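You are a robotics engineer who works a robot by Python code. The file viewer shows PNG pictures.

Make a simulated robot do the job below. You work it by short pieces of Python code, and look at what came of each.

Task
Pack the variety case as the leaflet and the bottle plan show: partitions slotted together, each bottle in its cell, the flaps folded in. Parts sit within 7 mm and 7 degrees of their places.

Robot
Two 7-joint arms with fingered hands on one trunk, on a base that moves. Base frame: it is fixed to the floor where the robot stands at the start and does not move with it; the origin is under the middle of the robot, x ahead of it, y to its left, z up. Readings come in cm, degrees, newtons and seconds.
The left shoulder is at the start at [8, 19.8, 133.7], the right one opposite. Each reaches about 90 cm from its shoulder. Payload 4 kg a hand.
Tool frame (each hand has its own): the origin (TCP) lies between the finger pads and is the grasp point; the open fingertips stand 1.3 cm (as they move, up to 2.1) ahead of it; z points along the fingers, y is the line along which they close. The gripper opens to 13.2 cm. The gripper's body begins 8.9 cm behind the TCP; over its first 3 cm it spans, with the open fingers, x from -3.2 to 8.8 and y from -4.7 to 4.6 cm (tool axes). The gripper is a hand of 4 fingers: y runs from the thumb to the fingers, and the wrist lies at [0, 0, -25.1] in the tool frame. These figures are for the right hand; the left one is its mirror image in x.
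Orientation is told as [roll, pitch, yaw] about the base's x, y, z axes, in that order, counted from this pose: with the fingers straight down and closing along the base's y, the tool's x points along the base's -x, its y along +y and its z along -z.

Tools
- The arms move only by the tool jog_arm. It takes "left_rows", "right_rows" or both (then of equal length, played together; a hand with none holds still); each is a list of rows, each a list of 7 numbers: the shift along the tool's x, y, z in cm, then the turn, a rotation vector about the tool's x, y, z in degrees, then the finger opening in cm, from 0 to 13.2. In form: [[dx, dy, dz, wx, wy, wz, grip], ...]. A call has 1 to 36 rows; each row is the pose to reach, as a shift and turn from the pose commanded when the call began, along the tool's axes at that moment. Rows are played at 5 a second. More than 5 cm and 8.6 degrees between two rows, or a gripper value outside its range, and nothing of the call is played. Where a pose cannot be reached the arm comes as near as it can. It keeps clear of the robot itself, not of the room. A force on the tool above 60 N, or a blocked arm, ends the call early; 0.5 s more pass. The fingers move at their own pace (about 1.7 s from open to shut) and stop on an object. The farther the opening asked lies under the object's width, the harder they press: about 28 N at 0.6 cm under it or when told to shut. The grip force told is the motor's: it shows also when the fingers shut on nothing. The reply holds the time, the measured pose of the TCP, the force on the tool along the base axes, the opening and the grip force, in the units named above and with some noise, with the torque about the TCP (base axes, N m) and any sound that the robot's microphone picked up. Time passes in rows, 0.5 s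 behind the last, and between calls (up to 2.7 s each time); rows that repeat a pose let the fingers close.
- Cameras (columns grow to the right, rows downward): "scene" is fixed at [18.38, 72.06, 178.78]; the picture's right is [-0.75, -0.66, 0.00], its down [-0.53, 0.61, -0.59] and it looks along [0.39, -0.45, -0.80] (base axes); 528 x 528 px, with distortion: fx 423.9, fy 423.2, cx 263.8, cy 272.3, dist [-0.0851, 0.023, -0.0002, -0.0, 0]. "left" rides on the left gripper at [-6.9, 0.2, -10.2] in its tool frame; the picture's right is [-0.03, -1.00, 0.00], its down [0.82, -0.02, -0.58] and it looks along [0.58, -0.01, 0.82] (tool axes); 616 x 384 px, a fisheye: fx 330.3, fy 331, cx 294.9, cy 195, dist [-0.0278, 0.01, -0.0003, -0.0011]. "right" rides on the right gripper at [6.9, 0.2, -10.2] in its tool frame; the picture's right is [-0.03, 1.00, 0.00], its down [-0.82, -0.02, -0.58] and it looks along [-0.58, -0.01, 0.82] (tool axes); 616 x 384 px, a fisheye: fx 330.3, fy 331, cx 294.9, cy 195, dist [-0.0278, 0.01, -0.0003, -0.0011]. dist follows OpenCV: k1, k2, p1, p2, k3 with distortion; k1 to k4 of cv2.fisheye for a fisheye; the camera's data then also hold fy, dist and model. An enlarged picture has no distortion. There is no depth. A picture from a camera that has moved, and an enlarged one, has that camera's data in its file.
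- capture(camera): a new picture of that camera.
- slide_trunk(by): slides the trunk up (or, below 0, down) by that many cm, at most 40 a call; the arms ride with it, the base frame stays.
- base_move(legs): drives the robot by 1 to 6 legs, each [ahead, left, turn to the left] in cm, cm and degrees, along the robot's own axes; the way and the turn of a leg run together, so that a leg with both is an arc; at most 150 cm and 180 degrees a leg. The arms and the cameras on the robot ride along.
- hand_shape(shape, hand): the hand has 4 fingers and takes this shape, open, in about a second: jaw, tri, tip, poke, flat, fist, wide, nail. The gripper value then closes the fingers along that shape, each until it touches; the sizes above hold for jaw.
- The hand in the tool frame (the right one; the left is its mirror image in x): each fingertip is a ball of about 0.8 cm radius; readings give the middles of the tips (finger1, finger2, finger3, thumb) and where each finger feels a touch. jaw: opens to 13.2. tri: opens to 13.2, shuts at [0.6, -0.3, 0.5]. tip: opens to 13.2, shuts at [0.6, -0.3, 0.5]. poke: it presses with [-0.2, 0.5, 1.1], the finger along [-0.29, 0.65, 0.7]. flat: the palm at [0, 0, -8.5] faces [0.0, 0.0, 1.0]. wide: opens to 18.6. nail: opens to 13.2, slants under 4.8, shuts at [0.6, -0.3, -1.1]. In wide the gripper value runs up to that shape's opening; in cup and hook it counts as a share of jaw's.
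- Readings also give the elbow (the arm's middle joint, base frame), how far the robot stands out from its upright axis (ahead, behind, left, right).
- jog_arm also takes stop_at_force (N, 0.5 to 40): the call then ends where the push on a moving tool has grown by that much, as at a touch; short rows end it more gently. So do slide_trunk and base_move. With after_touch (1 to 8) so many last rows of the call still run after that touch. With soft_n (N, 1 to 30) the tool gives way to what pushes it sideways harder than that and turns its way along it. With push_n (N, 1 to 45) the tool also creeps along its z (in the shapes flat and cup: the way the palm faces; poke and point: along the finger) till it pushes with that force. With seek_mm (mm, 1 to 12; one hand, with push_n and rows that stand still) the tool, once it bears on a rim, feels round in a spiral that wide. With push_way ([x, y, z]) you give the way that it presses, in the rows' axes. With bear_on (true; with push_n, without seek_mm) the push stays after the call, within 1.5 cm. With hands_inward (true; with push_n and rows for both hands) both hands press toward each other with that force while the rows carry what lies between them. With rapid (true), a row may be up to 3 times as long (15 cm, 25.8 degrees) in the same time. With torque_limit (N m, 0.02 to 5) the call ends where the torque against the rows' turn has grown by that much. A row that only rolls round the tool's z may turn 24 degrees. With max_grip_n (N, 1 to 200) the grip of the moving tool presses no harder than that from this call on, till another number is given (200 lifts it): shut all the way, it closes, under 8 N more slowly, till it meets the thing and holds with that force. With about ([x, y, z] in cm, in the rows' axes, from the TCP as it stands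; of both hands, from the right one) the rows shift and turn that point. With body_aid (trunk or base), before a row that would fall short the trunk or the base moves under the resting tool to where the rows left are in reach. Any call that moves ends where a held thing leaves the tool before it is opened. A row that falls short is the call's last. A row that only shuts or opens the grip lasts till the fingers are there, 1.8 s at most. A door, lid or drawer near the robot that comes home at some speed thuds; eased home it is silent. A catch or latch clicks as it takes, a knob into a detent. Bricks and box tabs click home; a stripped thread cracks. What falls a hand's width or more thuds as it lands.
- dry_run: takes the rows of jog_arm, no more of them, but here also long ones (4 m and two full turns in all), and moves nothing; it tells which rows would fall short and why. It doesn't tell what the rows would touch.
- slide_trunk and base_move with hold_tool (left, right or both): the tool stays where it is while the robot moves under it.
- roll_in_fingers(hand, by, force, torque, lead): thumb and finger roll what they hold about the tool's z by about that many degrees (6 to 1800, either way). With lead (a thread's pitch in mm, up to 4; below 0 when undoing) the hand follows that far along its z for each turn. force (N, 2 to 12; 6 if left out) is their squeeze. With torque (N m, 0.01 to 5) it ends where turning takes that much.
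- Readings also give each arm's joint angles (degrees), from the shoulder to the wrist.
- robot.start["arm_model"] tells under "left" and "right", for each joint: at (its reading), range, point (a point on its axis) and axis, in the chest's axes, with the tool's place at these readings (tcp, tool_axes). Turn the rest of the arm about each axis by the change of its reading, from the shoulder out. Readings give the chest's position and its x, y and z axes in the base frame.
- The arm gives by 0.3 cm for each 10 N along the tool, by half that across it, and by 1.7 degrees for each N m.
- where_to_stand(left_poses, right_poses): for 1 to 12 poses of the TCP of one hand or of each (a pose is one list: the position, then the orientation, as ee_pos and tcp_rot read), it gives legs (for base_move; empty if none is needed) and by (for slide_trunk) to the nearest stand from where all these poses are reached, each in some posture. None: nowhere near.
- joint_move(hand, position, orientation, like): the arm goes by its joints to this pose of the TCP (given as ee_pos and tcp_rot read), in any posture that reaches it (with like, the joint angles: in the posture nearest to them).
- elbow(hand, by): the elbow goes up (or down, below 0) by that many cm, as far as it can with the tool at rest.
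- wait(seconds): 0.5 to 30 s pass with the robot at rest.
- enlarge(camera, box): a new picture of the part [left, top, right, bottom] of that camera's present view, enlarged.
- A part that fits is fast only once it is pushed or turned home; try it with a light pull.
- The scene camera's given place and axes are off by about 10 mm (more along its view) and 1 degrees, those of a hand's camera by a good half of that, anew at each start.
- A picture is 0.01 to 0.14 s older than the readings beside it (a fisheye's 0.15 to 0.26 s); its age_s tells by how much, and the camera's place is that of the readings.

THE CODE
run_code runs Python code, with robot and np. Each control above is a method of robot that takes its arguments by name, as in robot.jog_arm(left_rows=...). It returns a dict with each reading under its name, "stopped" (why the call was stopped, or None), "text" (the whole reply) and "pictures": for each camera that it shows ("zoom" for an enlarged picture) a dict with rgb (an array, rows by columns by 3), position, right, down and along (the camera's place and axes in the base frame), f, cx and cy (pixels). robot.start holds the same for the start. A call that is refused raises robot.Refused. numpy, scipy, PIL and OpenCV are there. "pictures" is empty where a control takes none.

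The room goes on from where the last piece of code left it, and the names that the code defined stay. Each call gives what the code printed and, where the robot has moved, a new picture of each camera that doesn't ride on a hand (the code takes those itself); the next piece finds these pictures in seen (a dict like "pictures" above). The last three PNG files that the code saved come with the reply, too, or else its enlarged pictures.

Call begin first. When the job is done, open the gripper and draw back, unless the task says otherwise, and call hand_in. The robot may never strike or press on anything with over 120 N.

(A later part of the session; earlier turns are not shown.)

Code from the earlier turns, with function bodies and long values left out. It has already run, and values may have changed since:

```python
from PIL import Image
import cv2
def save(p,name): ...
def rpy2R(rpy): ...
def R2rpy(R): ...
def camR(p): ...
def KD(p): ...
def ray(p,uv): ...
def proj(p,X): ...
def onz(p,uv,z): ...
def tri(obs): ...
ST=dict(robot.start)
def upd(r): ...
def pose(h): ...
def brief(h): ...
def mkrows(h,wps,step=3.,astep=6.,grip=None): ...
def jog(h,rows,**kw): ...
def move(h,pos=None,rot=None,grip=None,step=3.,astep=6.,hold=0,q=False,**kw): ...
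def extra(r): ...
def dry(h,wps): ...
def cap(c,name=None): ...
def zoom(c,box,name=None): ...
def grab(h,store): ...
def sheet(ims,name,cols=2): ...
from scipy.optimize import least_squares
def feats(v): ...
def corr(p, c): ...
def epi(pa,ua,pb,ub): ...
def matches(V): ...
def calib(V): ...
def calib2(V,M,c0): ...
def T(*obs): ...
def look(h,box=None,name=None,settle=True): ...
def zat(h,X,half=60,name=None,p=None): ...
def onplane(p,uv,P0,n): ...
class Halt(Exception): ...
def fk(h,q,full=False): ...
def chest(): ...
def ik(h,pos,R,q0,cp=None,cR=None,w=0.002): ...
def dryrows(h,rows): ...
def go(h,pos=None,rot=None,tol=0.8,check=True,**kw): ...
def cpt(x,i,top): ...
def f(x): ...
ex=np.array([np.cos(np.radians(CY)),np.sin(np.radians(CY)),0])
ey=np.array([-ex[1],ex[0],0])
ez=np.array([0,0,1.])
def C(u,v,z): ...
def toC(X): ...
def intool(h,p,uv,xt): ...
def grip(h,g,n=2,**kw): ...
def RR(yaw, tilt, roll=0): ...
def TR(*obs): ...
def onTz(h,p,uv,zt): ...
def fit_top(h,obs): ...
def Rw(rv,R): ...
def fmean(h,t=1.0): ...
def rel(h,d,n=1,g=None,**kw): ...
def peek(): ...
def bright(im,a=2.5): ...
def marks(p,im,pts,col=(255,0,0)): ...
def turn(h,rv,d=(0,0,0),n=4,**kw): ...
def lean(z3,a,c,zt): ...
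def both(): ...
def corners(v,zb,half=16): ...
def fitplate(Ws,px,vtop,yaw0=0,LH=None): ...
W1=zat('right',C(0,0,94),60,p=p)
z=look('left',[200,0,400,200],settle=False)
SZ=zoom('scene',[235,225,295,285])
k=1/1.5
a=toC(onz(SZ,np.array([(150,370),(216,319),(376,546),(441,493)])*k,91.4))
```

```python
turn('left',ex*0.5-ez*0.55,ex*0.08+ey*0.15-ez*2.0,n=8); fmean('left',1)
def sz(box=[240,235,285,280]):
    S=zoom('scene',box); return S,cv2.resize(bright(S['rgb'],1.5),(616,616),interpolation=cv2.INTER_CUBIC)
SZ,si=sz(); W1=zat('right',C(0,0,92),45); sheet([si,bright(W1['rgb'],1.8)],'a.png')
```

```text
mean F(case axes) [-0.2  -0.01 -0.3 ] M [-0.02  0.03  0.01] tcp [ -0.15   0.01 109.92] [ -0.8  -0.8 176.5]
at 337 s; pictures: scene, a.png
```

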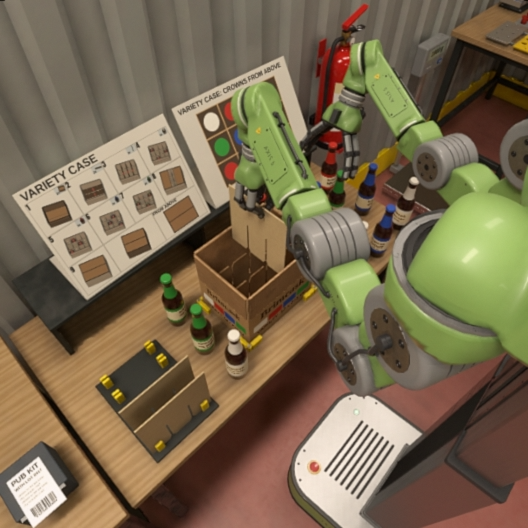

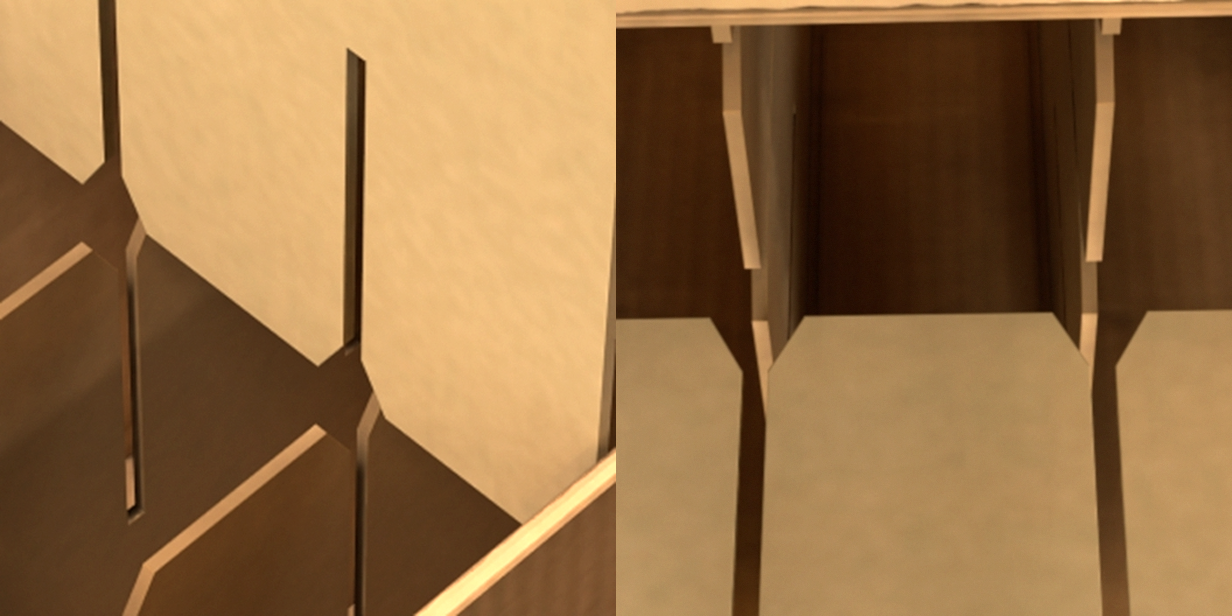

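```python
def offs(SZ,W1,sl,ss,wl,ws,v0=0):
    k=528/616
    a=toC(onz(SZ,np.array(sl)*k,91.4))
    L=toC(onz(W1,wl,91.4)); vv=L[:,1].mean()
    S=toC(onplane(W1,ws,C(0,vv-0.15,0),ey)); zb=S[:,2].mean()
    print('R: du far %.2f near %.2f'%(S[:2,0].mean()-L[:2,0].mean(),S[2:,0].mean()-L[2:,0].mean()),'zb',S[:,2],'long',L[:2].mean(0),L[2:].mean(0))
    b=toC(onz(SZ,np.array(ss)*k,zb))
    print('S: far',b[:2].mean(0)-a[:2].mean(0)-[0,.15,0],'near',b[2:].mean(0)-a[2:].mean(0)-[0,.15,0])
offs(SZ,W1,[(87,246),(141,204),(321,429),(375,391)],[(83,184),(146,234),(319,366),(385,418)],[(136,268),(144,321),(478,261),(473,314)],[(93,318),(189,316),(436,313),(531,311)])
```

```text
R: du far -0.05 near -0.11 zb [91.99 91.99 92.05 92.05] long [ 3.23  0.06 91.4 ] [-3.11  0.07 91.4 ]
S: far [-0.09 -0.09  0.62] near [-0.08 -0.17  0.62]
at 337 s; pictures: none, as the robot has not moved
```

```python
rel('left',ex*0.06+ey*0.1-ez*0.4,3)
r=rel('left',-ez*4,20,stop_at_force=2); fmean('left',1)
SZ,si=sz(); W1=zat('right',C(0,0,92),45); sheet([si,bright(W1['rgb'],1.8)],'a.png')
```

```text
mean F(case axes) [-0.79 -0.15 -0.1 ] M [0.02 0.01 0.01] tcp [ -0.09   0.1  105.45] [ -0.9  -0.7 176.4]
at 343 s; pictures: scene, a.png
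```

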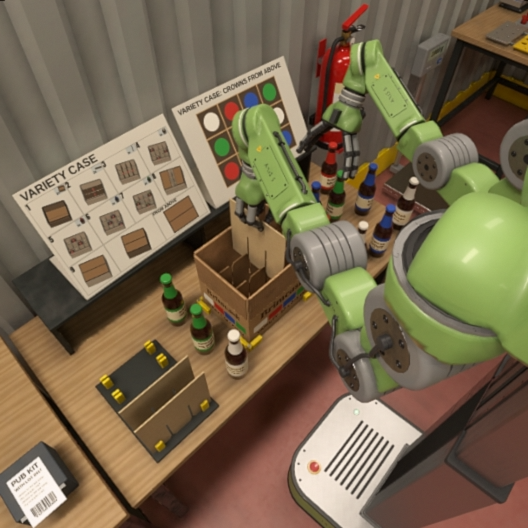

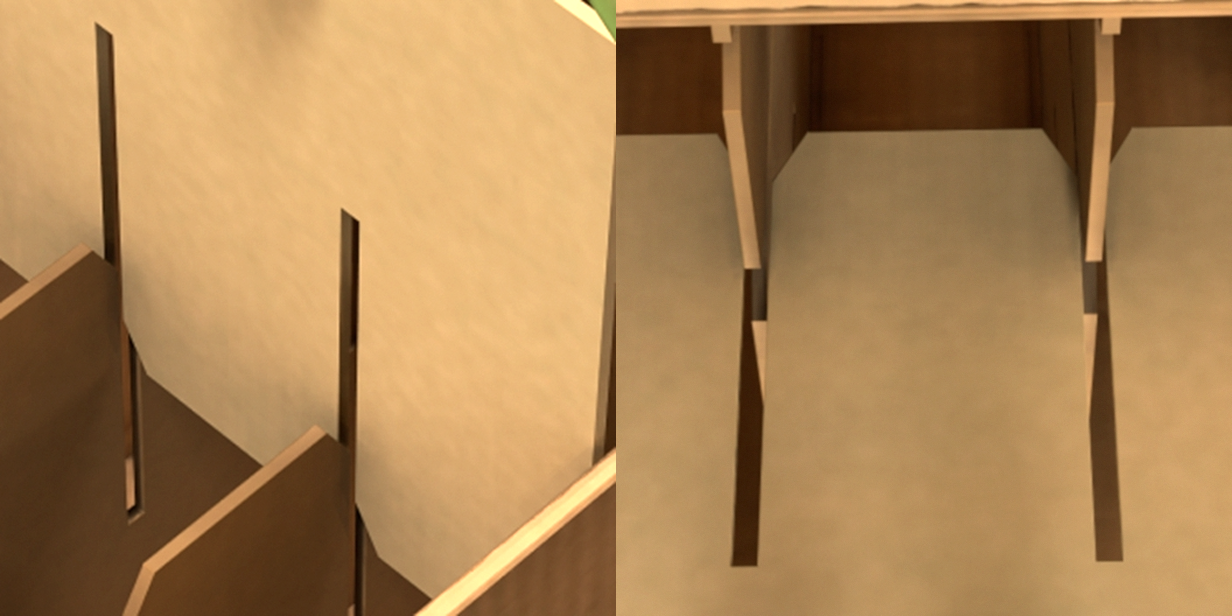

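```python
r=rel('left',-ez*8,36,stop_at_force=3); fmean('left',1)
SZ,si=sz(); W1=zat('right',C(0,0,92),45); sheet([si,bright(W1['rgb'],1.8)],'a.png')
```

```text
mean F(case axes) [-0.05  0.8  -0.3 ] M [-0.01  0.02  0.01] tcp [-0.29  0.13 97.57] [ -0.9  -0.7 176.4]
at 352 s; pictures: scene, a.png
```

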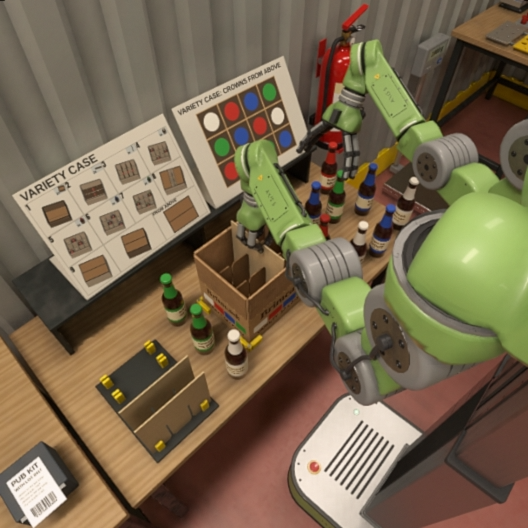

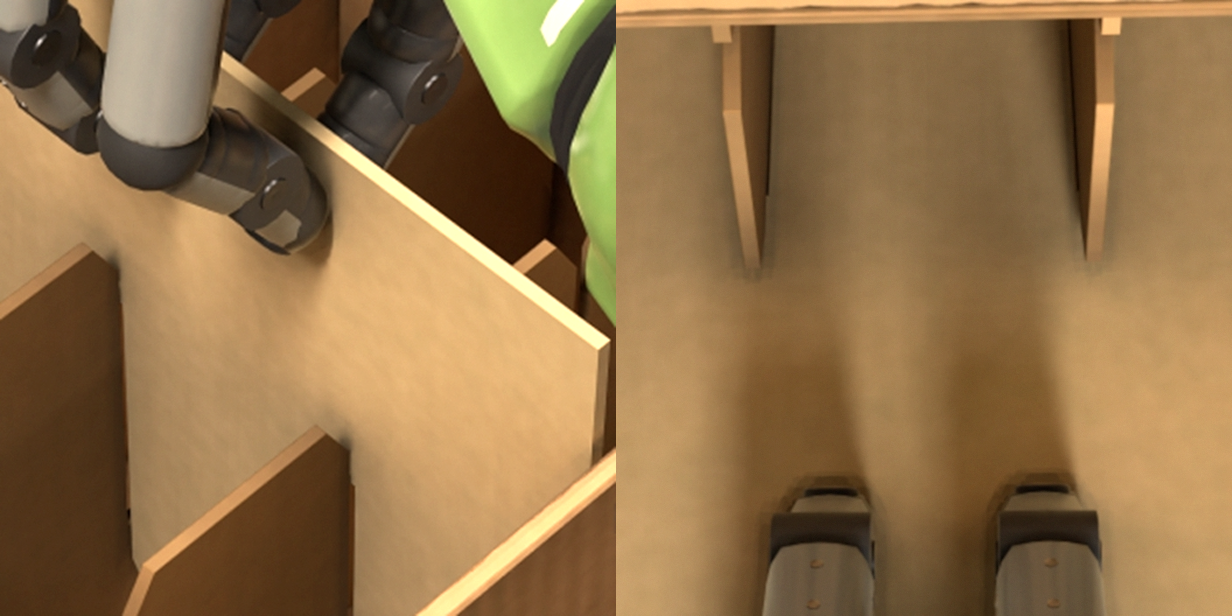

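```python
print(toC(onplane(W1,[(154,540),(259,540),(380,540),(483,540)],C(0,-2.3,0),ey)))
r=rel('left',-ez*4.5+ex*0.1,15,stop_at_force=3); fmean('left',1)
r=rel('left',-ez*3.0,20,stop_at_force=3); fmean('left',1); print(ST.get('left_touch'))
SZ,si=sz([225,230,295,300]); W1=zat('right',C(0,0,92),45); sheet([si,bright(W1['rgb'],1.8)],'a.png')
```

```text
[[ 2.61 -2.3  97.87]
 [ 0.88 -2.3  97.92]
 [-1.11 -2.3  97.96]
 [-2.81 -2.3  98.01]]
mean F(case axes) [-0.4  -0.02 -1.1 ] M [-0.01 -0.01 -0.02] tcp [-0.1   0.24 92.93] [ -0.9  -0.7 176.4]
left joints allow a turn about the tool's z of: [140.0, -210.0]
stops so far: 2
stopped in row 20 (left hand): the force on the tool changed by as much as was asked; the commanded pose now lies on the row's line, as far along as the tool got
mean F(case axes) [ 1.02 -0.34  2.6 ] M [ 0.01 -0.01  0.01] tcp [-0.17  0.17 90.33] [ -0.9  -0.7 176.4]
[[-1.78, 0.16, 0.52], [1.68, 0.25, 0.49], [1.81, -0.13, 0.57], [-1.76, -0.05, 0.55]]
at 362 s; pictures: scene, a.png
```

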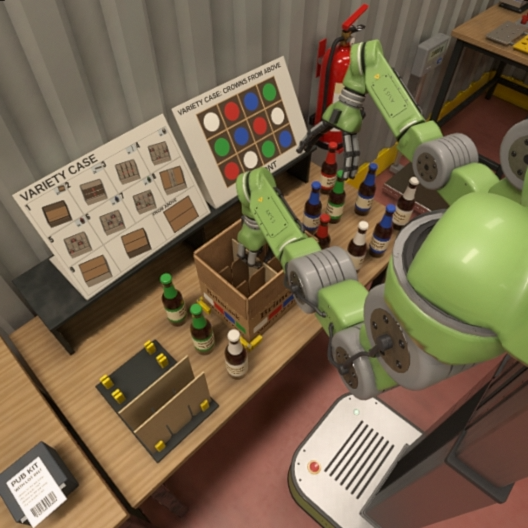

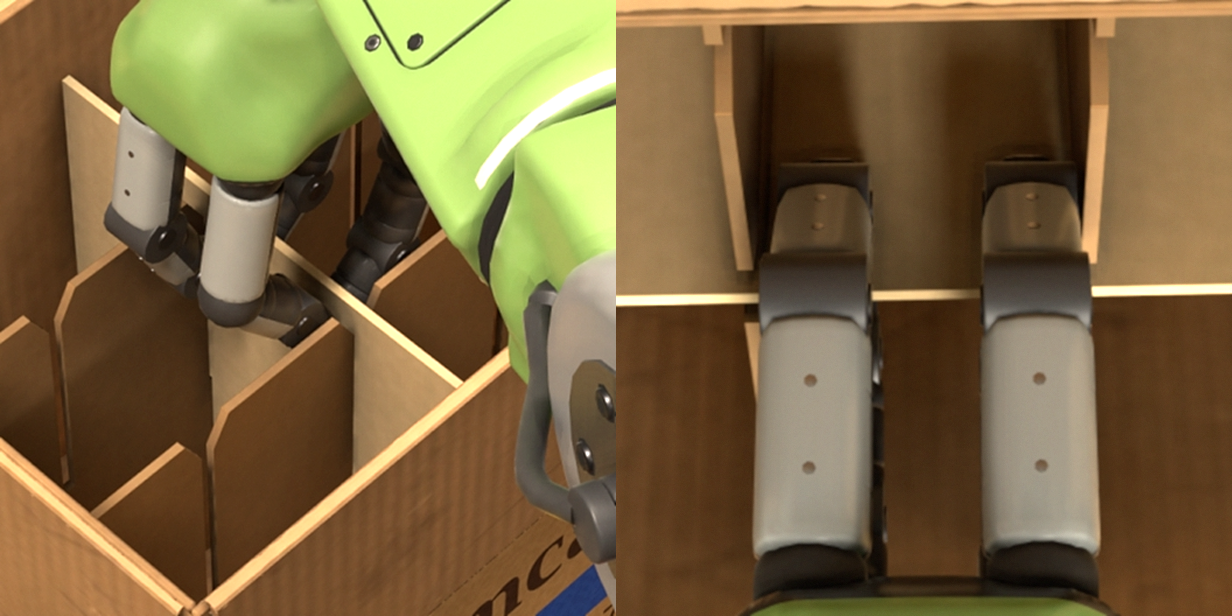

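```python
r=jog('left',[[0,0,0,0,0,0,float(g)] for g in (0.3,0.6,0.9,1.2,1.5)])
rel('left',[0,0,4],8); rel('left',[0,0,10],5); brief('left')
SZ,si=sz([200,205,320,325]); 
go('left',[64,42,105],[0,0,-140],grip=2.2)
go('left',[58.15,60.6,102],[0,0,-93.3])
go('left',[58.15,60.6,95],[0,0,-93.3])
z=look('left',[200,0,400,200]); z2=look('left',[200,150,400,350],settle=False); sheet([z['rgb'],z2['rgb']],'a.png'); Image.fromarray(si).save('b.png')
```

```text
left pos [ 64.6   20.49 104.35] rot [ -0.9  -0.6 176.4] F [0.1 0.4 0. ] M [0.04 0.03 0.02] w 1.54 g 0.1 J [-27, 14, 73, 15, 46, -129, -20] stop None t 367.9
left pos [ 64.11  41.79 104.85] rot [   0.    -0.1 -140.1] F [ 0.5  0.7 -0.2] M [ 0.   -0.01 -0.02] w 2.27 g 0.1 J [-2, -8, 95, 16, 47, -130, -1] stop None t 370.7
left pos [ 58.08  60.76 102.11] rot [  0.2   0.1 -93.2] F [0.4 0.6 0.4] M [ 0.01 -0.02  0.01] w 2.27 g 0.1 J [24, -18, 96, 24, 45, -127, 18] stop None t 373.0
left pos [58.26 60.61 94.93] rot [ -0.4   0.  -93.2] F [ 0.1 -0.2  0.5] M [-0.03  0.03 -0.04] w 2.27 g 0.1 J [24, -16, 85, 26, 39, -116, 12] stop None t 373.9
at 374 s; pictures: scene, a.png, b.png
```

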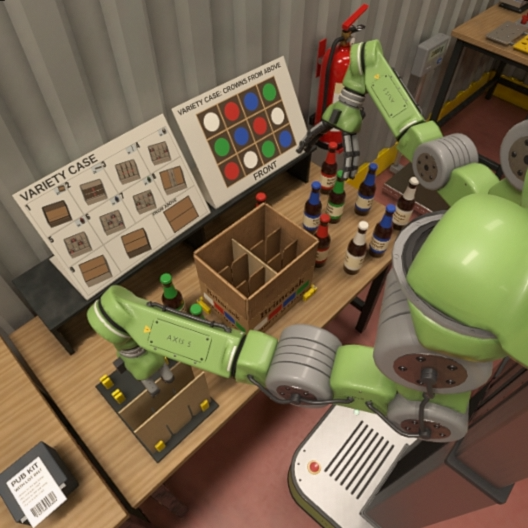

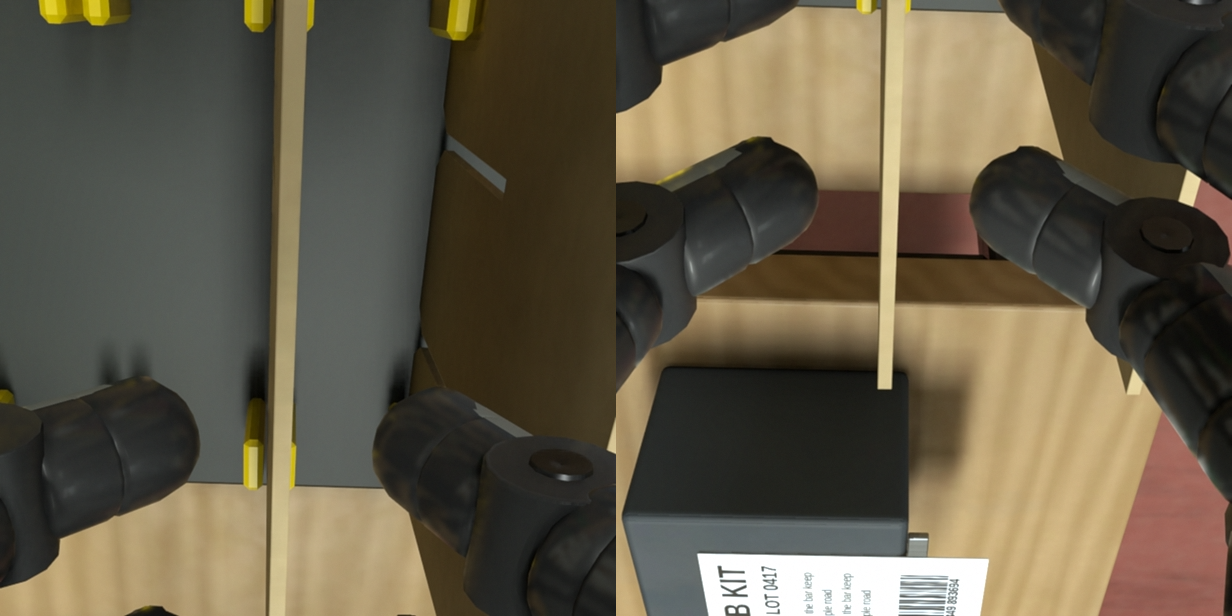

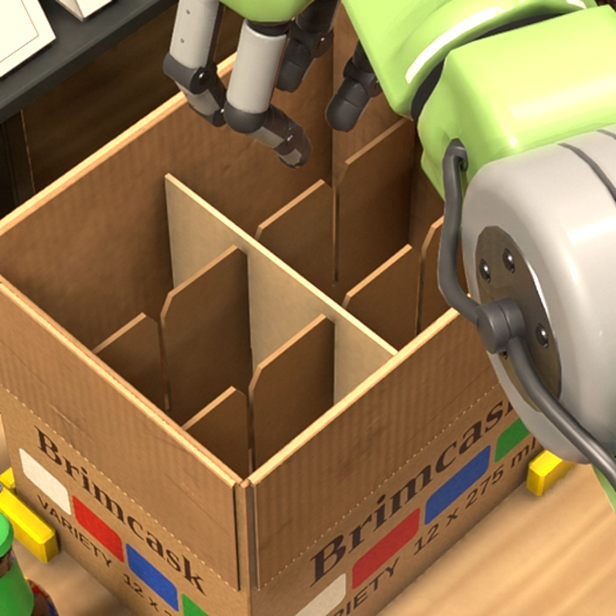

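```python
A=onz(z,[(293,5),(278,610)],91.85); B_=onz(z2,[(279,5),(269,388)],91.85); print(A,B_,pose('left')[0])
d=(B_[1]-A[0]); d/=np.linalg.norm(d); cen=B_[1]-d*9.35; print(cen,np.degrees(np.arctan2(-d[0],d[1])))
go('left',[cen[0]-0.0,cen[1],90.9],[0,0,-93.3],step=1.5,stop_at_force=6)
r=grip('left',0,3,max_grip_n=12)
G0=pose('left')
go('left',G0[0]+[0,0,5],step=1,stop_at_force=8)
go('left',[65,60,114.8],[0,0,-93.3],step=2.5)
V0=-6.33
print(dryrows('left',mkrows('left',[([68,42,115],[0,0,-140]),(C(0,V0,115),[0,0,-183.36]),(C(0,V0,90),[0,0,-183.36])],4,8)))
go('right',C(0,-31,109),RR(86.64,-25))
go('left',[68,42,115],[0,0,-140],step=2.5,astep=5)
go('left',C(-0.1,V0,114.8),[-0.3,-0.3,176.6],step=2.5,astep=5)
upd(robot.wait(seconds=1))
Ws=corners(V0,96.8)
```

```text
[[57.9  54.08 91.85]
 [58.4  63.25 91.85]] [[58.28 60.6  91.85]
 [58.81 69.9  91.85]] [58.22 60.6  94.97]
[58.27 60.57 91.85] -3.2869238434880983
left pos [58.2  60.51 91.03] rot [ -0.3   0.1 -93.2] F [-0.3  0.4  0. ] M [ 0.01 -0.01  0.02] w 2.27 g 0.1 J [24, -15, 78, 26, 35, -109, 9] stop None t 376.5
left pos [58.19 60.51 91.04] rot [ -0.3   0.1 -93.2] F [-0.3 -0.3 -1.1] M [ 0.02 -0.07 -0.02] w 0.11 g 12.5 J [24, -15, 78, 26, 35, -109, 8] stop None t 378.2
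left joints allow a turn about the tool's z of: [190.0, -170.0]
stops so far: 2
['left_fingertips: [[-1.85, 0.49, 0.35], [1.88, 0.53, 0.45], [1.8, -0.8, 0.54], [-1.84, -0.83, 0.51]]', 'left_touch: [[-1.84, -0.01, 0.44], [1.81, 0.01, 0.52], [1.81, -0.31, 0.53], [-1.79, -0.33, 0.45]]']
left pos [58.17 60.61 96.09] rot [ -0.3   0.1 -93.2] F [ 0.2  0.1 -0.6] M [ 0.02  0.   -0.02] w 0.11 g 12.0 J [24, -17, 87, 25, 39, -117, 13] stop None t 380.6
left pos [ 64.99  59.89 114.84] rot [  0.   -0.3 -93.7] F [ 0.1 -0.1  0.2] M [-0.02 -0.03  0.  ] w 0.04 g 12.4 J [20, 14, 95, 1, 56, -142, 32] stop None t 382.6
(True, 'every row is in reach')
right pos [ 62.88 -10.81 109.08] rot [  0.  -25.2  86.7] F [0.  0.2 0. ] M [0.   0.02 0.02] w 13.16 g 0.2 J [30, 10, 77, 19, 137, 157, -86] stop None t 383.7
left pos [ 68.28  41.99 115.  ] rot [   0.3    0.  -139.8] F [0.2 0.5 0.1] M [-0.01 -0.01  0.02] w 0.04 g 11.8 J [-2, 15, 92, 5, 58, -144, 9] stop None t 386.3
left pos [ 64.23  14.1  114.64] rot [ -0.5   0.  176.6] F [-0.3  0.3 -1.9] M [ 0.04 -0.02  0.01] w 0.01 g 12.5 J [-33, 30, 74, 5, 54, -140, -6] stop None t 389.8
at 391 s; pictures: scene, b.png
```

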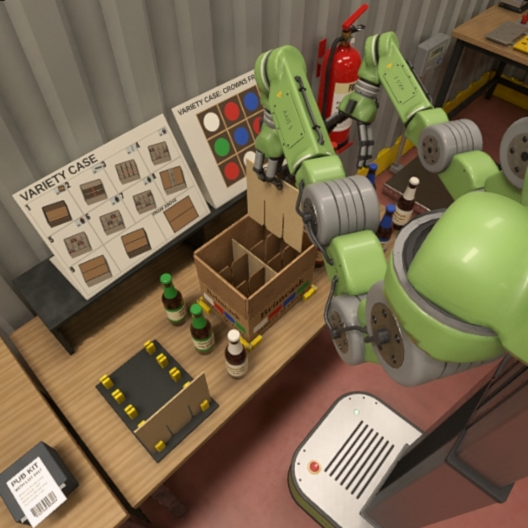

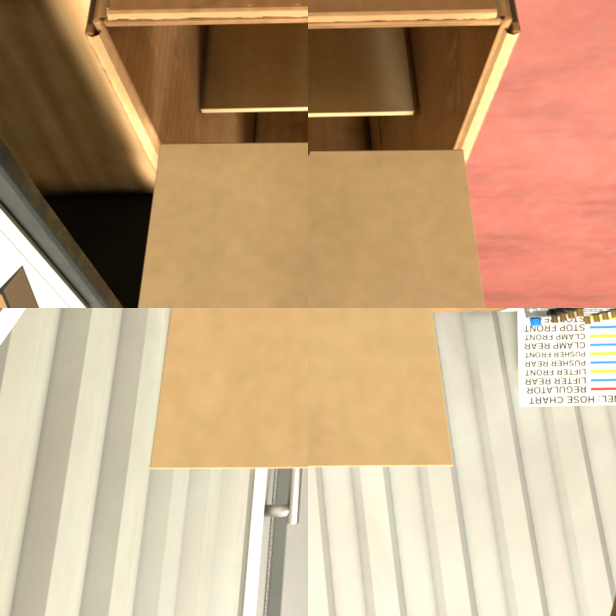

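```python
print(toC(pose('left')[0]))
z=look('left',[200,0,400,200],settle=False)
x=fitplate(Ws,[(160.5,143.5),(462,150),(150,467),(452.5,464.5)],V0+0.05,0,LH=np.array([18.72,19.1]))
print('rim',toC(onz(Ws[0],[(204,50)],95.71)),toC(onz(Ws[1],[(380,54)],95.71)))
Image.fromarray(bright(z['rgb'],1.3)).save('a.png')
```

```text
[ -0.19  -6.1  114.64]
top centre [  0.21  -5.97 115.37] rot about u,v,z [0.48 0.74 0.06] L,H [18.67 19.09] res 3.1
[[  9.3   -5.8   96.16]
 [ -9.38  -5.82  96.4 ]
 [  9.54  -5.96 115.25]
 [ -9.13  -5.98 115.49]]
rim [  9.62 -12.66  95.71] [ -9.3  -12.49  95.71]
at 391 s; pictures: a.png
```

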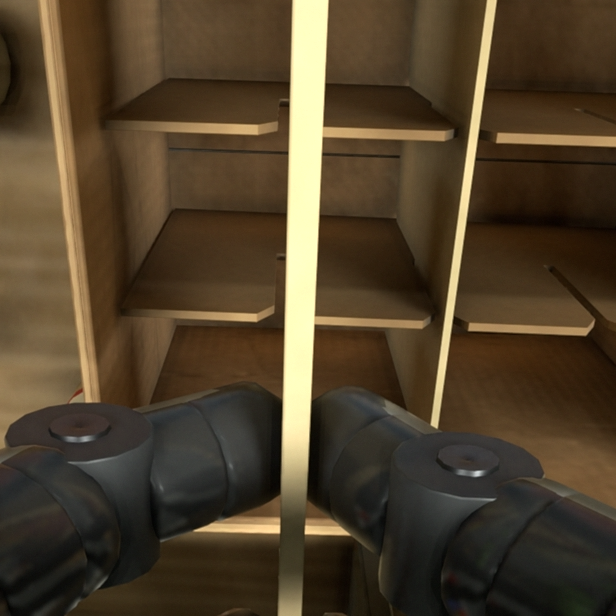

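```python
a=toC(onz(z,[(258,129),(256,316)],91.4)); t=toC(onz(z,[(311,5),(290,610)],pose('left')[0][2]+0.8)); print(a+[0,.9,0],t,toC(z['position']))
turn('left',-ey*0.65,-ex*0.08+ey*((a[:,1].mean()+.9)-t[1,1])+ez*0.3); fmean('left',0.5)
turn('left',ez*10,n=4)
r=rel('left',[0,0,-2.8],8,stop_at_force=2); fmean('left',0.5)
r=turn('left',-ez*10,n=10,stop_at_force=3); fmean('left',1.5)
r=rel('left',[0,0,-1.5],6,stop_at_force=2)
go('right',C(0,-24,110),RR(86.64,-8))
upd(robot.wait(seconds=0.6))
SZ,si=sz([252,222,297,267]); W1=zat('right',C(0,V0,92),45); sheet([si,bright(W1['rgb'],1.8)],'a.png')
z=look('left',[200,0,400,200],'b.png',settle=False)
```

```text
[[-2.96 -6.19 91.4 ]
 [ 3.31 -6.24 91.4 ]] [[ -6.52  -5.9  115.44]
 [ -0.22  -5.91 115.44]] [ -6.54  -6.07 124.22]
mean F(case axes) [-0.37 -0.52  0.2 ] M [-0.01  0.04  0.01] tcp [ -0.29  -6.61 114.77] [ -0.6   0.3 176.6]
mean F(case axes) [ 0.49  0.23 -0.2 ] M [ 0.03 -0.03 -0.02] tcp [ -0.29  -6.48 112.12] [  -0.6    0.4 -173.5]
mean F(case axes) [ 0.59  0.13 -0.5 ] M [-0.01 -0.02 -0.04] tcp [ -0.31  -6.51 112.15] [ -0.8   0.2 176.7]
right pos [ 63.49  -3.74 109.99] rot [ 0.  -8.1 86.5] F [-0.5  0.7 -1.1] M [ 0.01 -0.01 -0.01] w 13.16 g 0.2 J [14, -3, 88, 29, 124, 154, -72] stop None t 403.1
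at 404 s; pictures: scene, a.png, b.png
```

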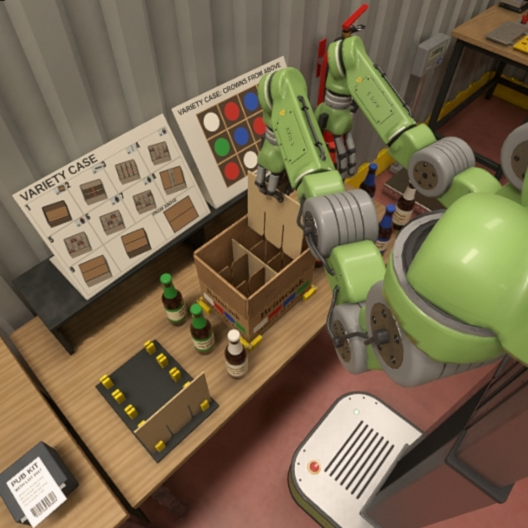

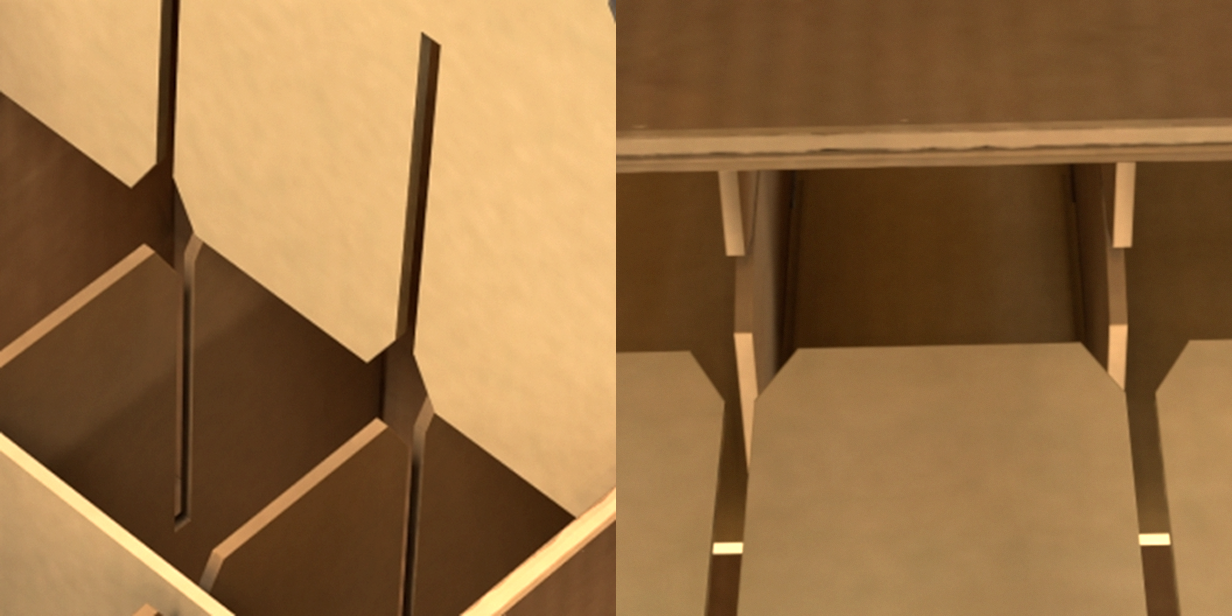

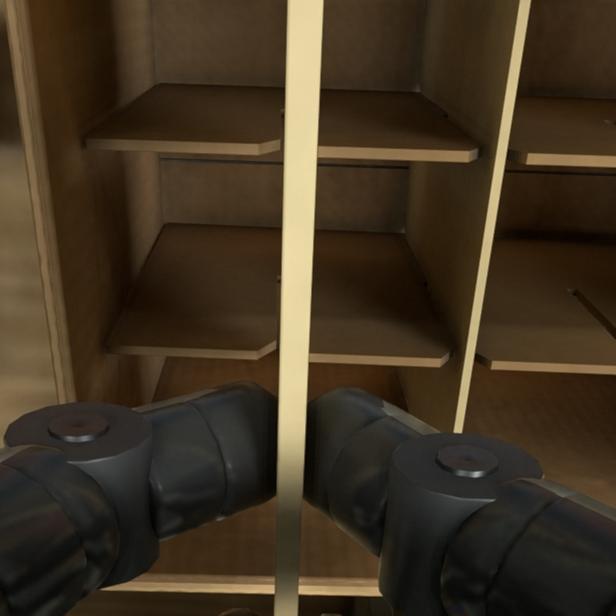

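```python
offs(SZ,W1,[(149,247),(199,204),(383,422),(428,383)],[(131,188),(194,235),(367,363),(433,412)],[(119,255),(128,333),(507,247),(502,324)],[(74,351),(182,348),(465,342),(574,340)])
a=toC(onz(z,[(260,149),(256,354)],91.4)); t=toC(onz(z,[(306,5),(286,610)],pose('left')[0][2]+0.8)); print(a+[0,.9,0],t,toC(z['position']),toC(pose('left')[0]))
```

```text
R: du far -0.17 near -0.14 zb [92.86 92.85 92.85 92.86] long [ 3.2  -6.18 91.4 ] [-3.16 -6.18 91.4 ]
S: far [-0.47  0.66  1.46] near [-0.45  0.56  1.46]
[[-2.94 -6.25 91.4 ]
 [ 3.34 -6.32 91.4 ]] [[ -6.73  -6.33 111.4 ]
 [ -0.39  -6.32 111.4 ]] [ -6.82  -6.51 120.19] [ -0.49  -6.42 110.6 ]
at 404 s; pictures: none, as the robot has not moved
```

```python
def offs(SZ,W1,sl,ss,wl,ws):
    k=528/616
    a=toC(onz(SZ,np.array(sl)*k,91.4)); L=toC(onz(W1,wl,91.4)); vv=L[:,1].mean()
    def f(x):
        S=toC(onplane(W1,ws,C(0,vv-0.15+x[1],0),ey)); b=toC(onz(SZ,np.array(ss)*k,x[2])); d=b.mean(0)-a.mean(0)-[0,.15,0]
        return [S[:,0].mean()-L[:,0].mean()-x[0],S[:,2].mean()-x[2],d[0]-x[0],d[1]-x[1]]
    s=least_squares(f,[0,0,92]); print('du,dv,zb',s.x,'res',s.fun); return s.x
offs(SZ,W1,[(149,247),(199,204),(383,422),(428,383)],[(131,188),(194,235),(367,363),(433,412)],[(119,255),(128,333),(507,247),(502,324)],[(74,351),(182,348),(465,342),(574,340)])
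turn('left',-ex*1.05,ex*0.15+ey*0.03-ez*0.4); fmean('left',1)
SZ,si=sz([252,222,297,267]); W1=zat('right',C(0,V0,92),45); sheet([si,bright(W1['rgb'],1.8)],'a.png')
```

```text
du,dv,zb [-0.19  0.38 92.46] res [ 0.04  0.01 -0.04 -0.01]
mean F(case axes) [-0.53  0.47 -0.3 ] M [ 0.04  0.02 -0.05] tcp [ -0.21  -6.45 110.19] [  0.1   0.6 176.7]
at 406 s; pictures: scene, a.png
```

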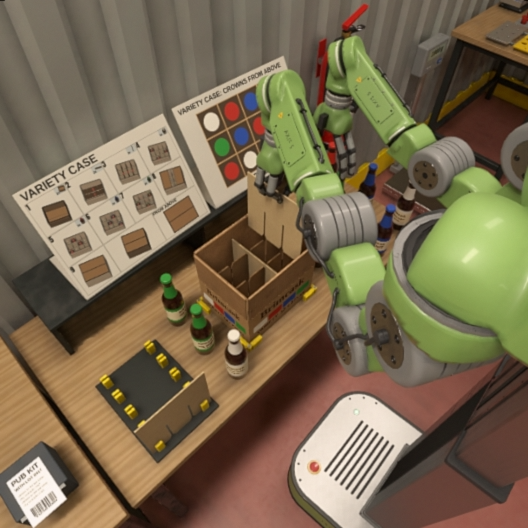

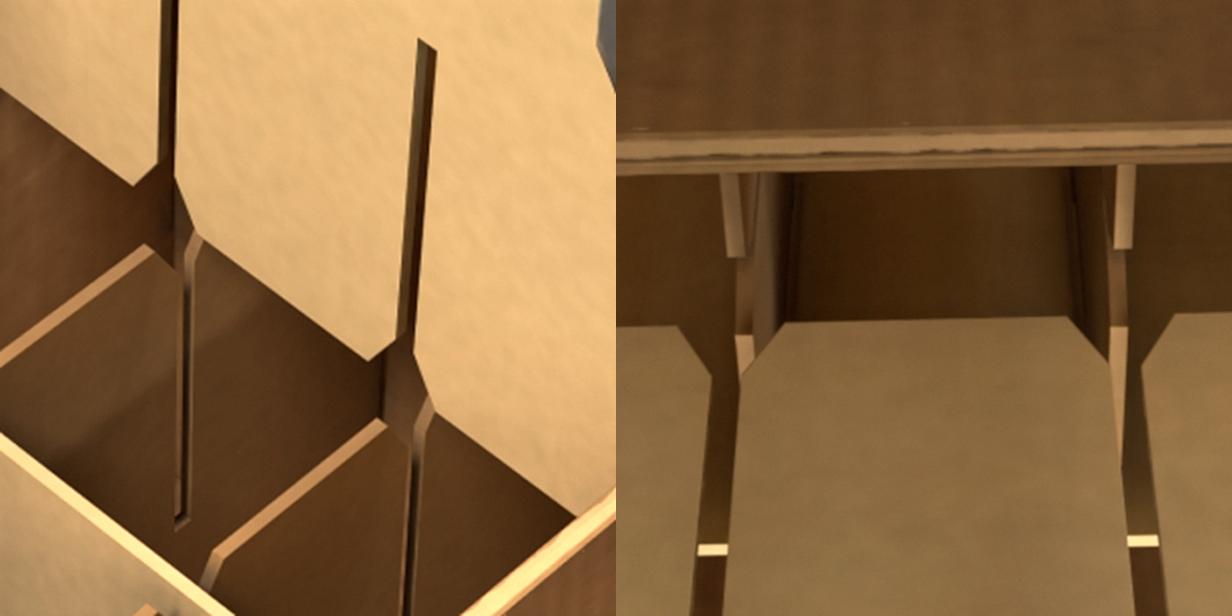

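```python
d=offs(SZ,W1,[(149,247),(199,204),(383,422),(428,383)],[(133,186),(196,233),(368,361),(434,410)],[(120,257),(129,335),(508,249),(503,326)],[(61,325),(169,322),(451,316),(560,313)])
assert abs(d[0])<.25 and abs(d[1])<.25
go('right',C(0,-27,110),RR(86.64,-8),q=True)
rel('left',-ex*d[0]*.7-ey*d[1]*.7-ez*0.4,3)
for dz in (6,6,5):
    r=rel('left',-ez*dz,24,stop_at_force=3); fmean('left',0.5)
    if r['stopped']: break
else:
    r=rel('left',-ez*2.6,16,stop_at_force=3); fmean('left',1)
SZ,si=sz([235,215,305,285]); W1=zat('right',C(0,V0,92),55); sheet([si,bright(W1['rgb'],1.8)],'a.png')
```

```text
du,dv,zb [ 0.04  0.09 92.09] res [ 0.04  0.01 -0.04 -0.01]
mean F(case axes) [ 0.6  -0.06  0.1 ] M [0.01 0.01 0.01] tcp [ -0.24  -6.53 103.77] [  0.1   0.6 176.7]
mean F(case axes) [-0.2  -0.01 -0.4 ] M [ 0.02 -0.01  0.04] tcp [-0.36 -6.65 97.74] [  0.1   0.6 176.7]
mean F(case axes) [-0.04  0.7  -0.1 ] M [ 0.01 -0.04  0.02] tcp [-0.37 -6.55 92.79] [  0.1   0.6 176.7]
left joints allow a turn about the tool's z of: [150.0, -200.0]
stops so far: 2
stopped in row 16 (left hand): the force on the tool changed by as much as was asked; the commanded pose now lies on the row's line, as far along as the tool got
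mean F(case axes) [0.08 0.31 0.5 ] M [-0.01 -0.01  0.02] tcp [-0.41 -6.6  90.64] [  0.1   0.6 176.7]
at 430 s; pictures: scene, a.png
```

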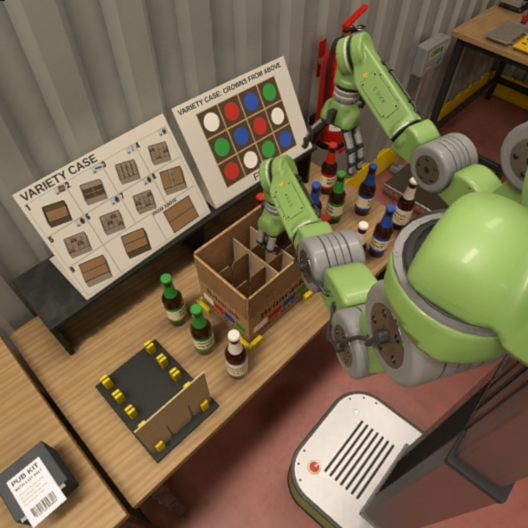

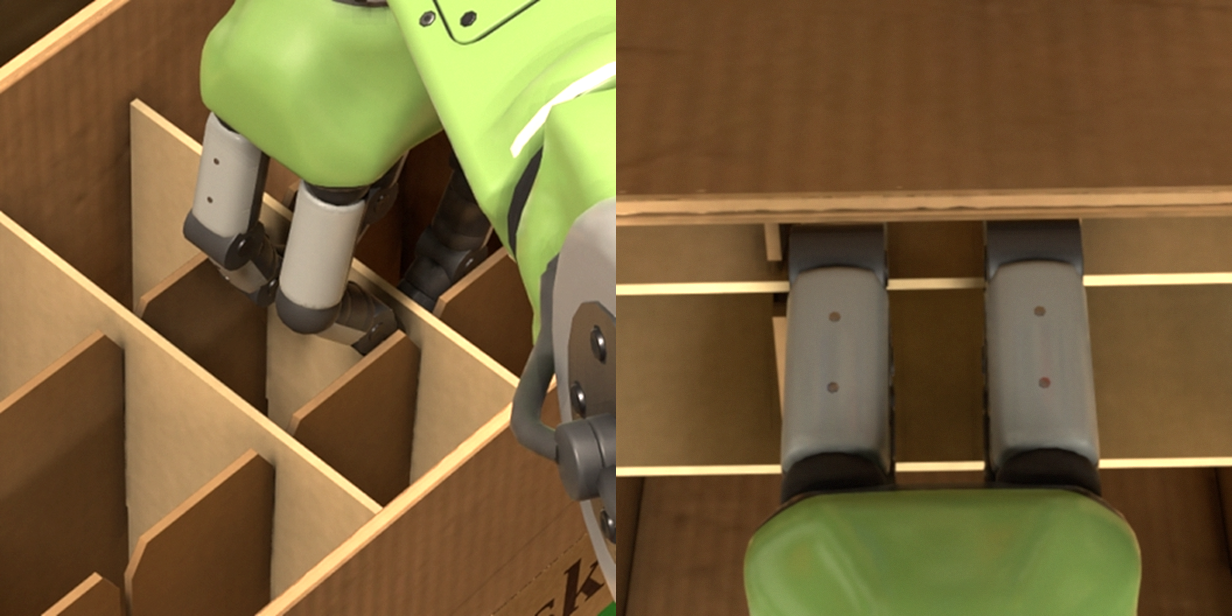

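```python
r=jog('left',[[0,0,0,0,0,0,float(g)] for g in (0.3,0.6,0.9,1.2)])
rel('left',[0,0,4],8); rel('left',[0,0,10],5); brief('left')
go('left',[64,42,105],[0,0,-140],grip=2.2)
r=upd(robot.base_move(legs=[[-3,0,0]])); print(extra(r),ST['robot x, y, heading'],ST['chest position'])
go('left',[52.75,60.9,100],[0,0,-93.3])
go('left',[52.75,60.9,95],[0,0,-93.3])
z=look('left',[200,0,400,200]); z2=look('left',[200,150,400,350],settle=False); sheet([z['rgb'],z2['rgb']],'a.png')
```

```text
left pos [ 64.01  13.58 104.6 ] rot [  0.6   0.2 176.7] F [ 0.3 -0.6  0.3] M [-0.02 -0.01 -0.01] w 1.13 g 0.1 J [-33, 21, 67, 12, 44, -124, -17] stop None t 434.3
left pos [ 64.02  41.98 105.09] rot [   0.3    0.1 -140.4] F [ 0.  -0.5 -0.2] M [0.   0.02 0.03] w 2.2 g 0.1 J [-2, -8, 96, 15, 46, -129, -2] stop None t 437.3
stops so far: 2 [7.67, 23.47, 0.1] [7.53, 23.64, 140.41]
left pos [53.04 60.92 99.93] rot [ -0.5  -0.1 -93.4] F [ 0.4 -0.6 -0.3] M [-0.02 -0.03 -0.02] w 2.2 g 0.0 J [25, -23, 95, 28, 44, -125, 15] stop None t 441.0
left pos [52.93 61.11 94.97] rot [  0.1  -0.1 -93.5] F [-0.1  0.6  0. ] M [-0.05  0.    0.01] w 2.2 g 0.1 J [26, -23, 88, 30, 39, -116, 10] stop None t 441.9
at 442 s; pictures: scene, a.png
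```

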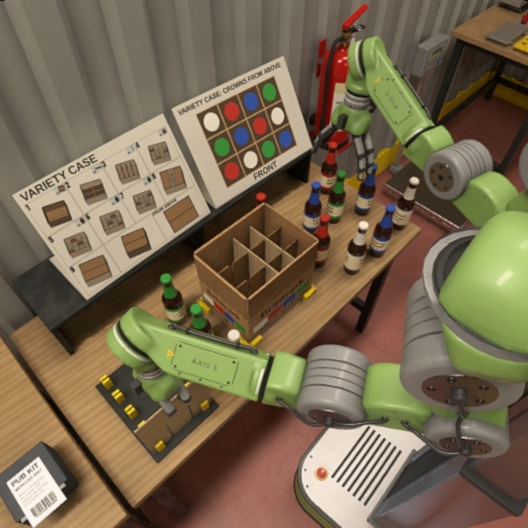

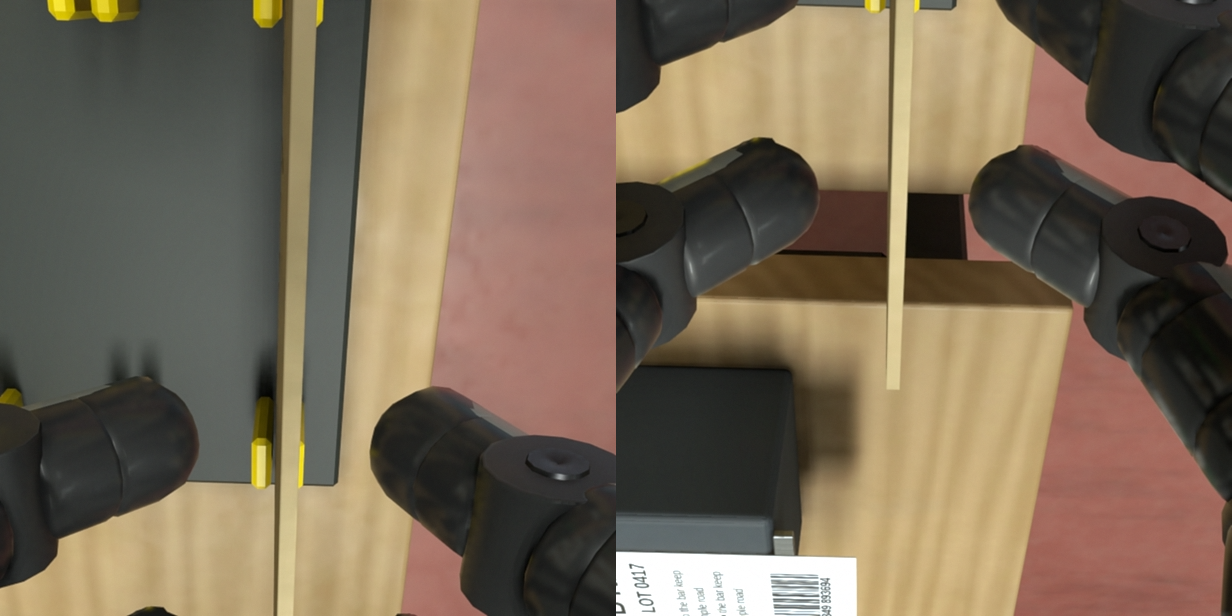

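```python
A=onz(z,[(304,5),(286,610)],91.85); B_=onz(z2,[(290,5),(277,389)],91.85); print(A,B_,pose('left')[0])
d=(B_[1]-A[0]); d/=np.linalg.norm(d); cen=B_[1]-d*9.35; print(cen,np.degrees(np.arctan2(-d[0],d[1])))
go('left',[cen[0]-0.0,cen[1],90.9],[0,0,-93.3],step=1.5,stop_at_force=6)
r=grip('left',0,3,max_grip_n=12)
G0=pose('left')
go('left',G0[0]+[0,0,5],step=1,stop_at_force=8)
go('left',[62,60,114.8],[0,0,-93.3],step=2.5)
V0=6.45
print(dryrows('left',mkrows('left',[([66,42,115],[0,0,-140]),(C(0,V0,115),[0,0,-183.36]),(C(0,V0,90),[0,0,-183.36])],4,8)))
go('right',C(0,-20,109),RR(86.64,-25))
go('left',[66,42,115],[0,0,-140],step=2.5,astep=5)
go('left',C(-0.1,V0,115),[0,0,176.6],step=2.5,astep=5)
upd(robot.wait(seconds=1))
Ws=corners(V0,96.8); z=look('left',[200,0,400,200],'a.png',settle=False)
```

```text
[[52.44 54.51 91.85]
 [52.95 63.63 91.85]] [[52.8  60.99 91.85]
 [53.35 70.27 91.85]] [52.91 61.14 94.99]
[52.81 60.93 91.85] -3.2999343224510693
left pos [52.63 60.75 90.82] rot [  0.   -0.1 -93. ] F [ 0.  -0.9 -0.2] M [0.02 0.01 0.01] w 2.2 g 0.1 J [25, -22, 82, 30, 36, -110, 7] stop None t 444.4
left pos [52.63 60.75 90.82] rot [  0.   -0.1 -93. ] F [ 0.1 -0.1  1.2] M [ 0.    0.   -0.02] w 0.02 g 12.2 J [25, -22, 82, 30, 36, -110, 7] stop None t 445.9
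left joints allow a turn about the tool's z of: [190.0, -170.0]
stops so far: 2
['left_fingertips: [[-1.83, 0.71, 0.47], [1.78, 0.64, 0.49], [1.78, -0.6, 0.49], [-1.73, -0.63, 0.5]]', 'left_touch: [[-1.83, 0.16, 0.59], [1.83, 0.13, 0.46], [1.72, -0.06, 0.53], [-1.83, -0.07, 0.51]]']
left pos [52.75 60.79 95.86] rot [  0.1  -0.1 -93. ] F [ 0.5  0.3 -0.2] M [-0.03  0.05 -0.02] w 0.02 g 11.8 J [25, -24, 90, 30, 40, -118, 11] stop None t 448.4
left pos [ 62.04  59.68 114.68] rot [  0.2   0.3 -93.5] F [-1.1  0.9  0.7] M [0.04 0.   0.03] w 0.02 g 12.4 J [20, 13, 95, 2, 55, -142, 32] stop None t 450.7
(True, 'every row is in reach')
right pos [ 63.7    0.17 109.  ] rot [  0.2 -24.8  86.6] F [-0.6  0.1 -0.7] M [-0.01 -0.02 -0.01] w 13.16 g 0.0 J [17, 8, 72, 30, 143, 152, -67] stop None t 452.4
left pos [ 65.99  42.03 115.14] rot [  -0.2   -0.2 -140. ] F [ 0.3 -0.4  0. ] M [ 0.02 -0.01  0.01] w 0.02 g 13.0 J [-1, 18, 89, 4, 58, -145, 9] stop None t 455.1
left pos [ 65.13  26.78 114.81] rot [  0.2   0.3 176.7] F [ 0.1 -0.7 -0.5] M [ 0.06  0.   -0.02] w 0.02 g 11.8 J [-19, 22, 80, 10, 58, -146, -16] stop None t 458.1
at 459 s; pictures: scene, b.png, a.png
```

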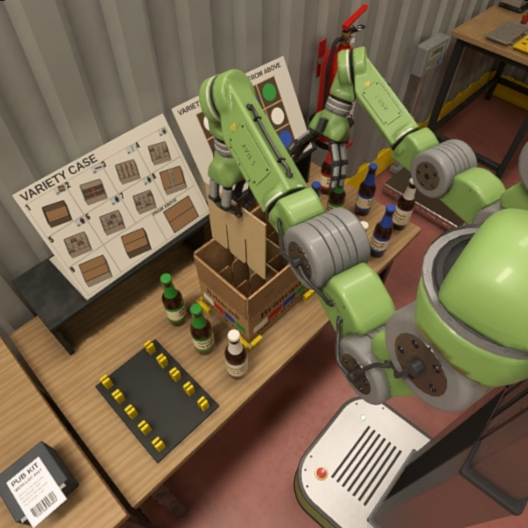

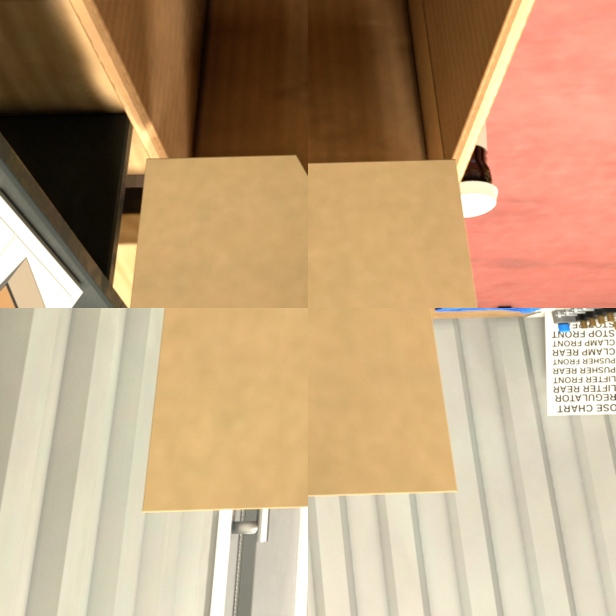

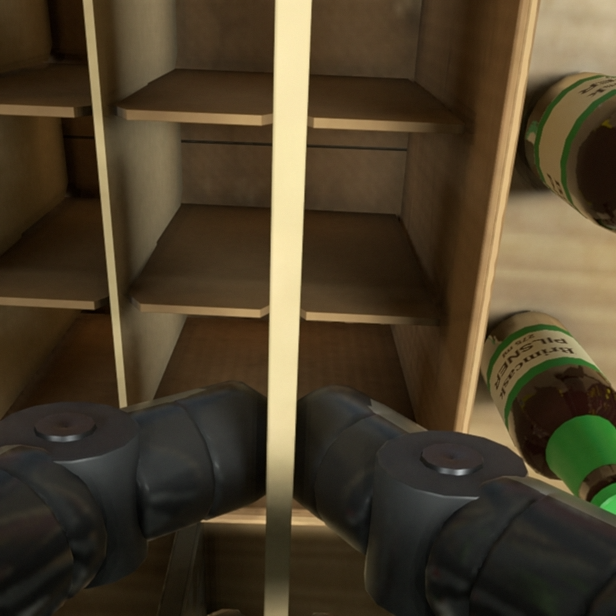

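```python
print(toC(pose('left')[0]))
a=toC(onz(z,[(265,120),(313,122),(263,313),(305,315)],91.4)); t=toC(onz(z,[(293,5),(276,610)],pose('left')[0][2]+1.0)); print(a,t,toC(z['position']))
x=fitplate(Ws,[(146.5,158),(454.5,159.5),(143,511),(456.5,490.5)],t[1,1],0,LH=np.array([18.72,19.1]))
```

```text
[ -0.03   6.59 114.81]
[[-3.06  5.32 91.4 ]
 [-3.06  6.95 91.4 ]
 [ 3.45  5.35 91.4 ]
 [ 3.46  6.97 91.4 ]] [[ -6.54   6.4  115.81]
 [ -0.24   6.41 115.81]] [ -6.63   6.48 124.55]
top centre [  0.25   6.66 116.06] rot about u,v,z [-0.3  -0.15 -0.18] L,H [18.68 19.1 ] res 2.6
[[  9.64   6.53  96.99]
 [ -9.04   6.59  96.94]
 [  9.59   6.63 116.09]
 [ -9.09   6.69 116.04]]
at 459 s; pictures: none, as the robot has not moved
```

```python
turn('left',ey*0.1,-ex*0.15-ey*0.26); fmean('left',0.5)
turn('left',ez*10,n=4)
r=rel('left',[0,0,-3.2],9,stop_at_force=2); fmean('left',0.5)
r=turn('left',-ez*10,n=10,stop_at_force=3); fmean('left',1.5)
r=rel('left',[0,0,-1.5],6,stop_at_force=2)
go('right',C(0,-14,110),RR(86.64,-8))
upd(robot.wait(seconds=0.6))
SZ,si=sz([218,247,263,292]); W1=zat('right',C(0,V0,92),45); sheet([si,bright(W1['rgb'],1.8)],'a.png')
z=look('left',[200,0,400,200],'b.png',settle=False)
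```

```text
mean F(case axes) [ 0.48  0.43 -0.5 ] M [-0.    0.03  0.01] tcp [ -0.22   6.39 114.89] [ -0.2  -0.2 176.9]
mean F(case axes) [-0.28 -0.32 -0.8 ] M [-0.    0.01 -0.01] tcp [ -0.23   6.24 111.73] [  -0.1    0.  -173.4]
mean F(case axes) [-0.54  0.67 -1.  ] M [-0.02  0.01 -0.01] tcp [ -0.25   6.3  111.75] [ -0.1  -0.3 176.6]
right pos [ 63.97   6.28 110.1 ] rot [-0.1 -7.9 86.6] F [-0.4 -0.6  0.3] M [0.02 0.03 0.  ] w 13.16 g 0.0 J [1, 5, 79, 31, 126, 151, -57] stop None t 471.1
at 472 s; pictures: scene, a.png, b.png
```

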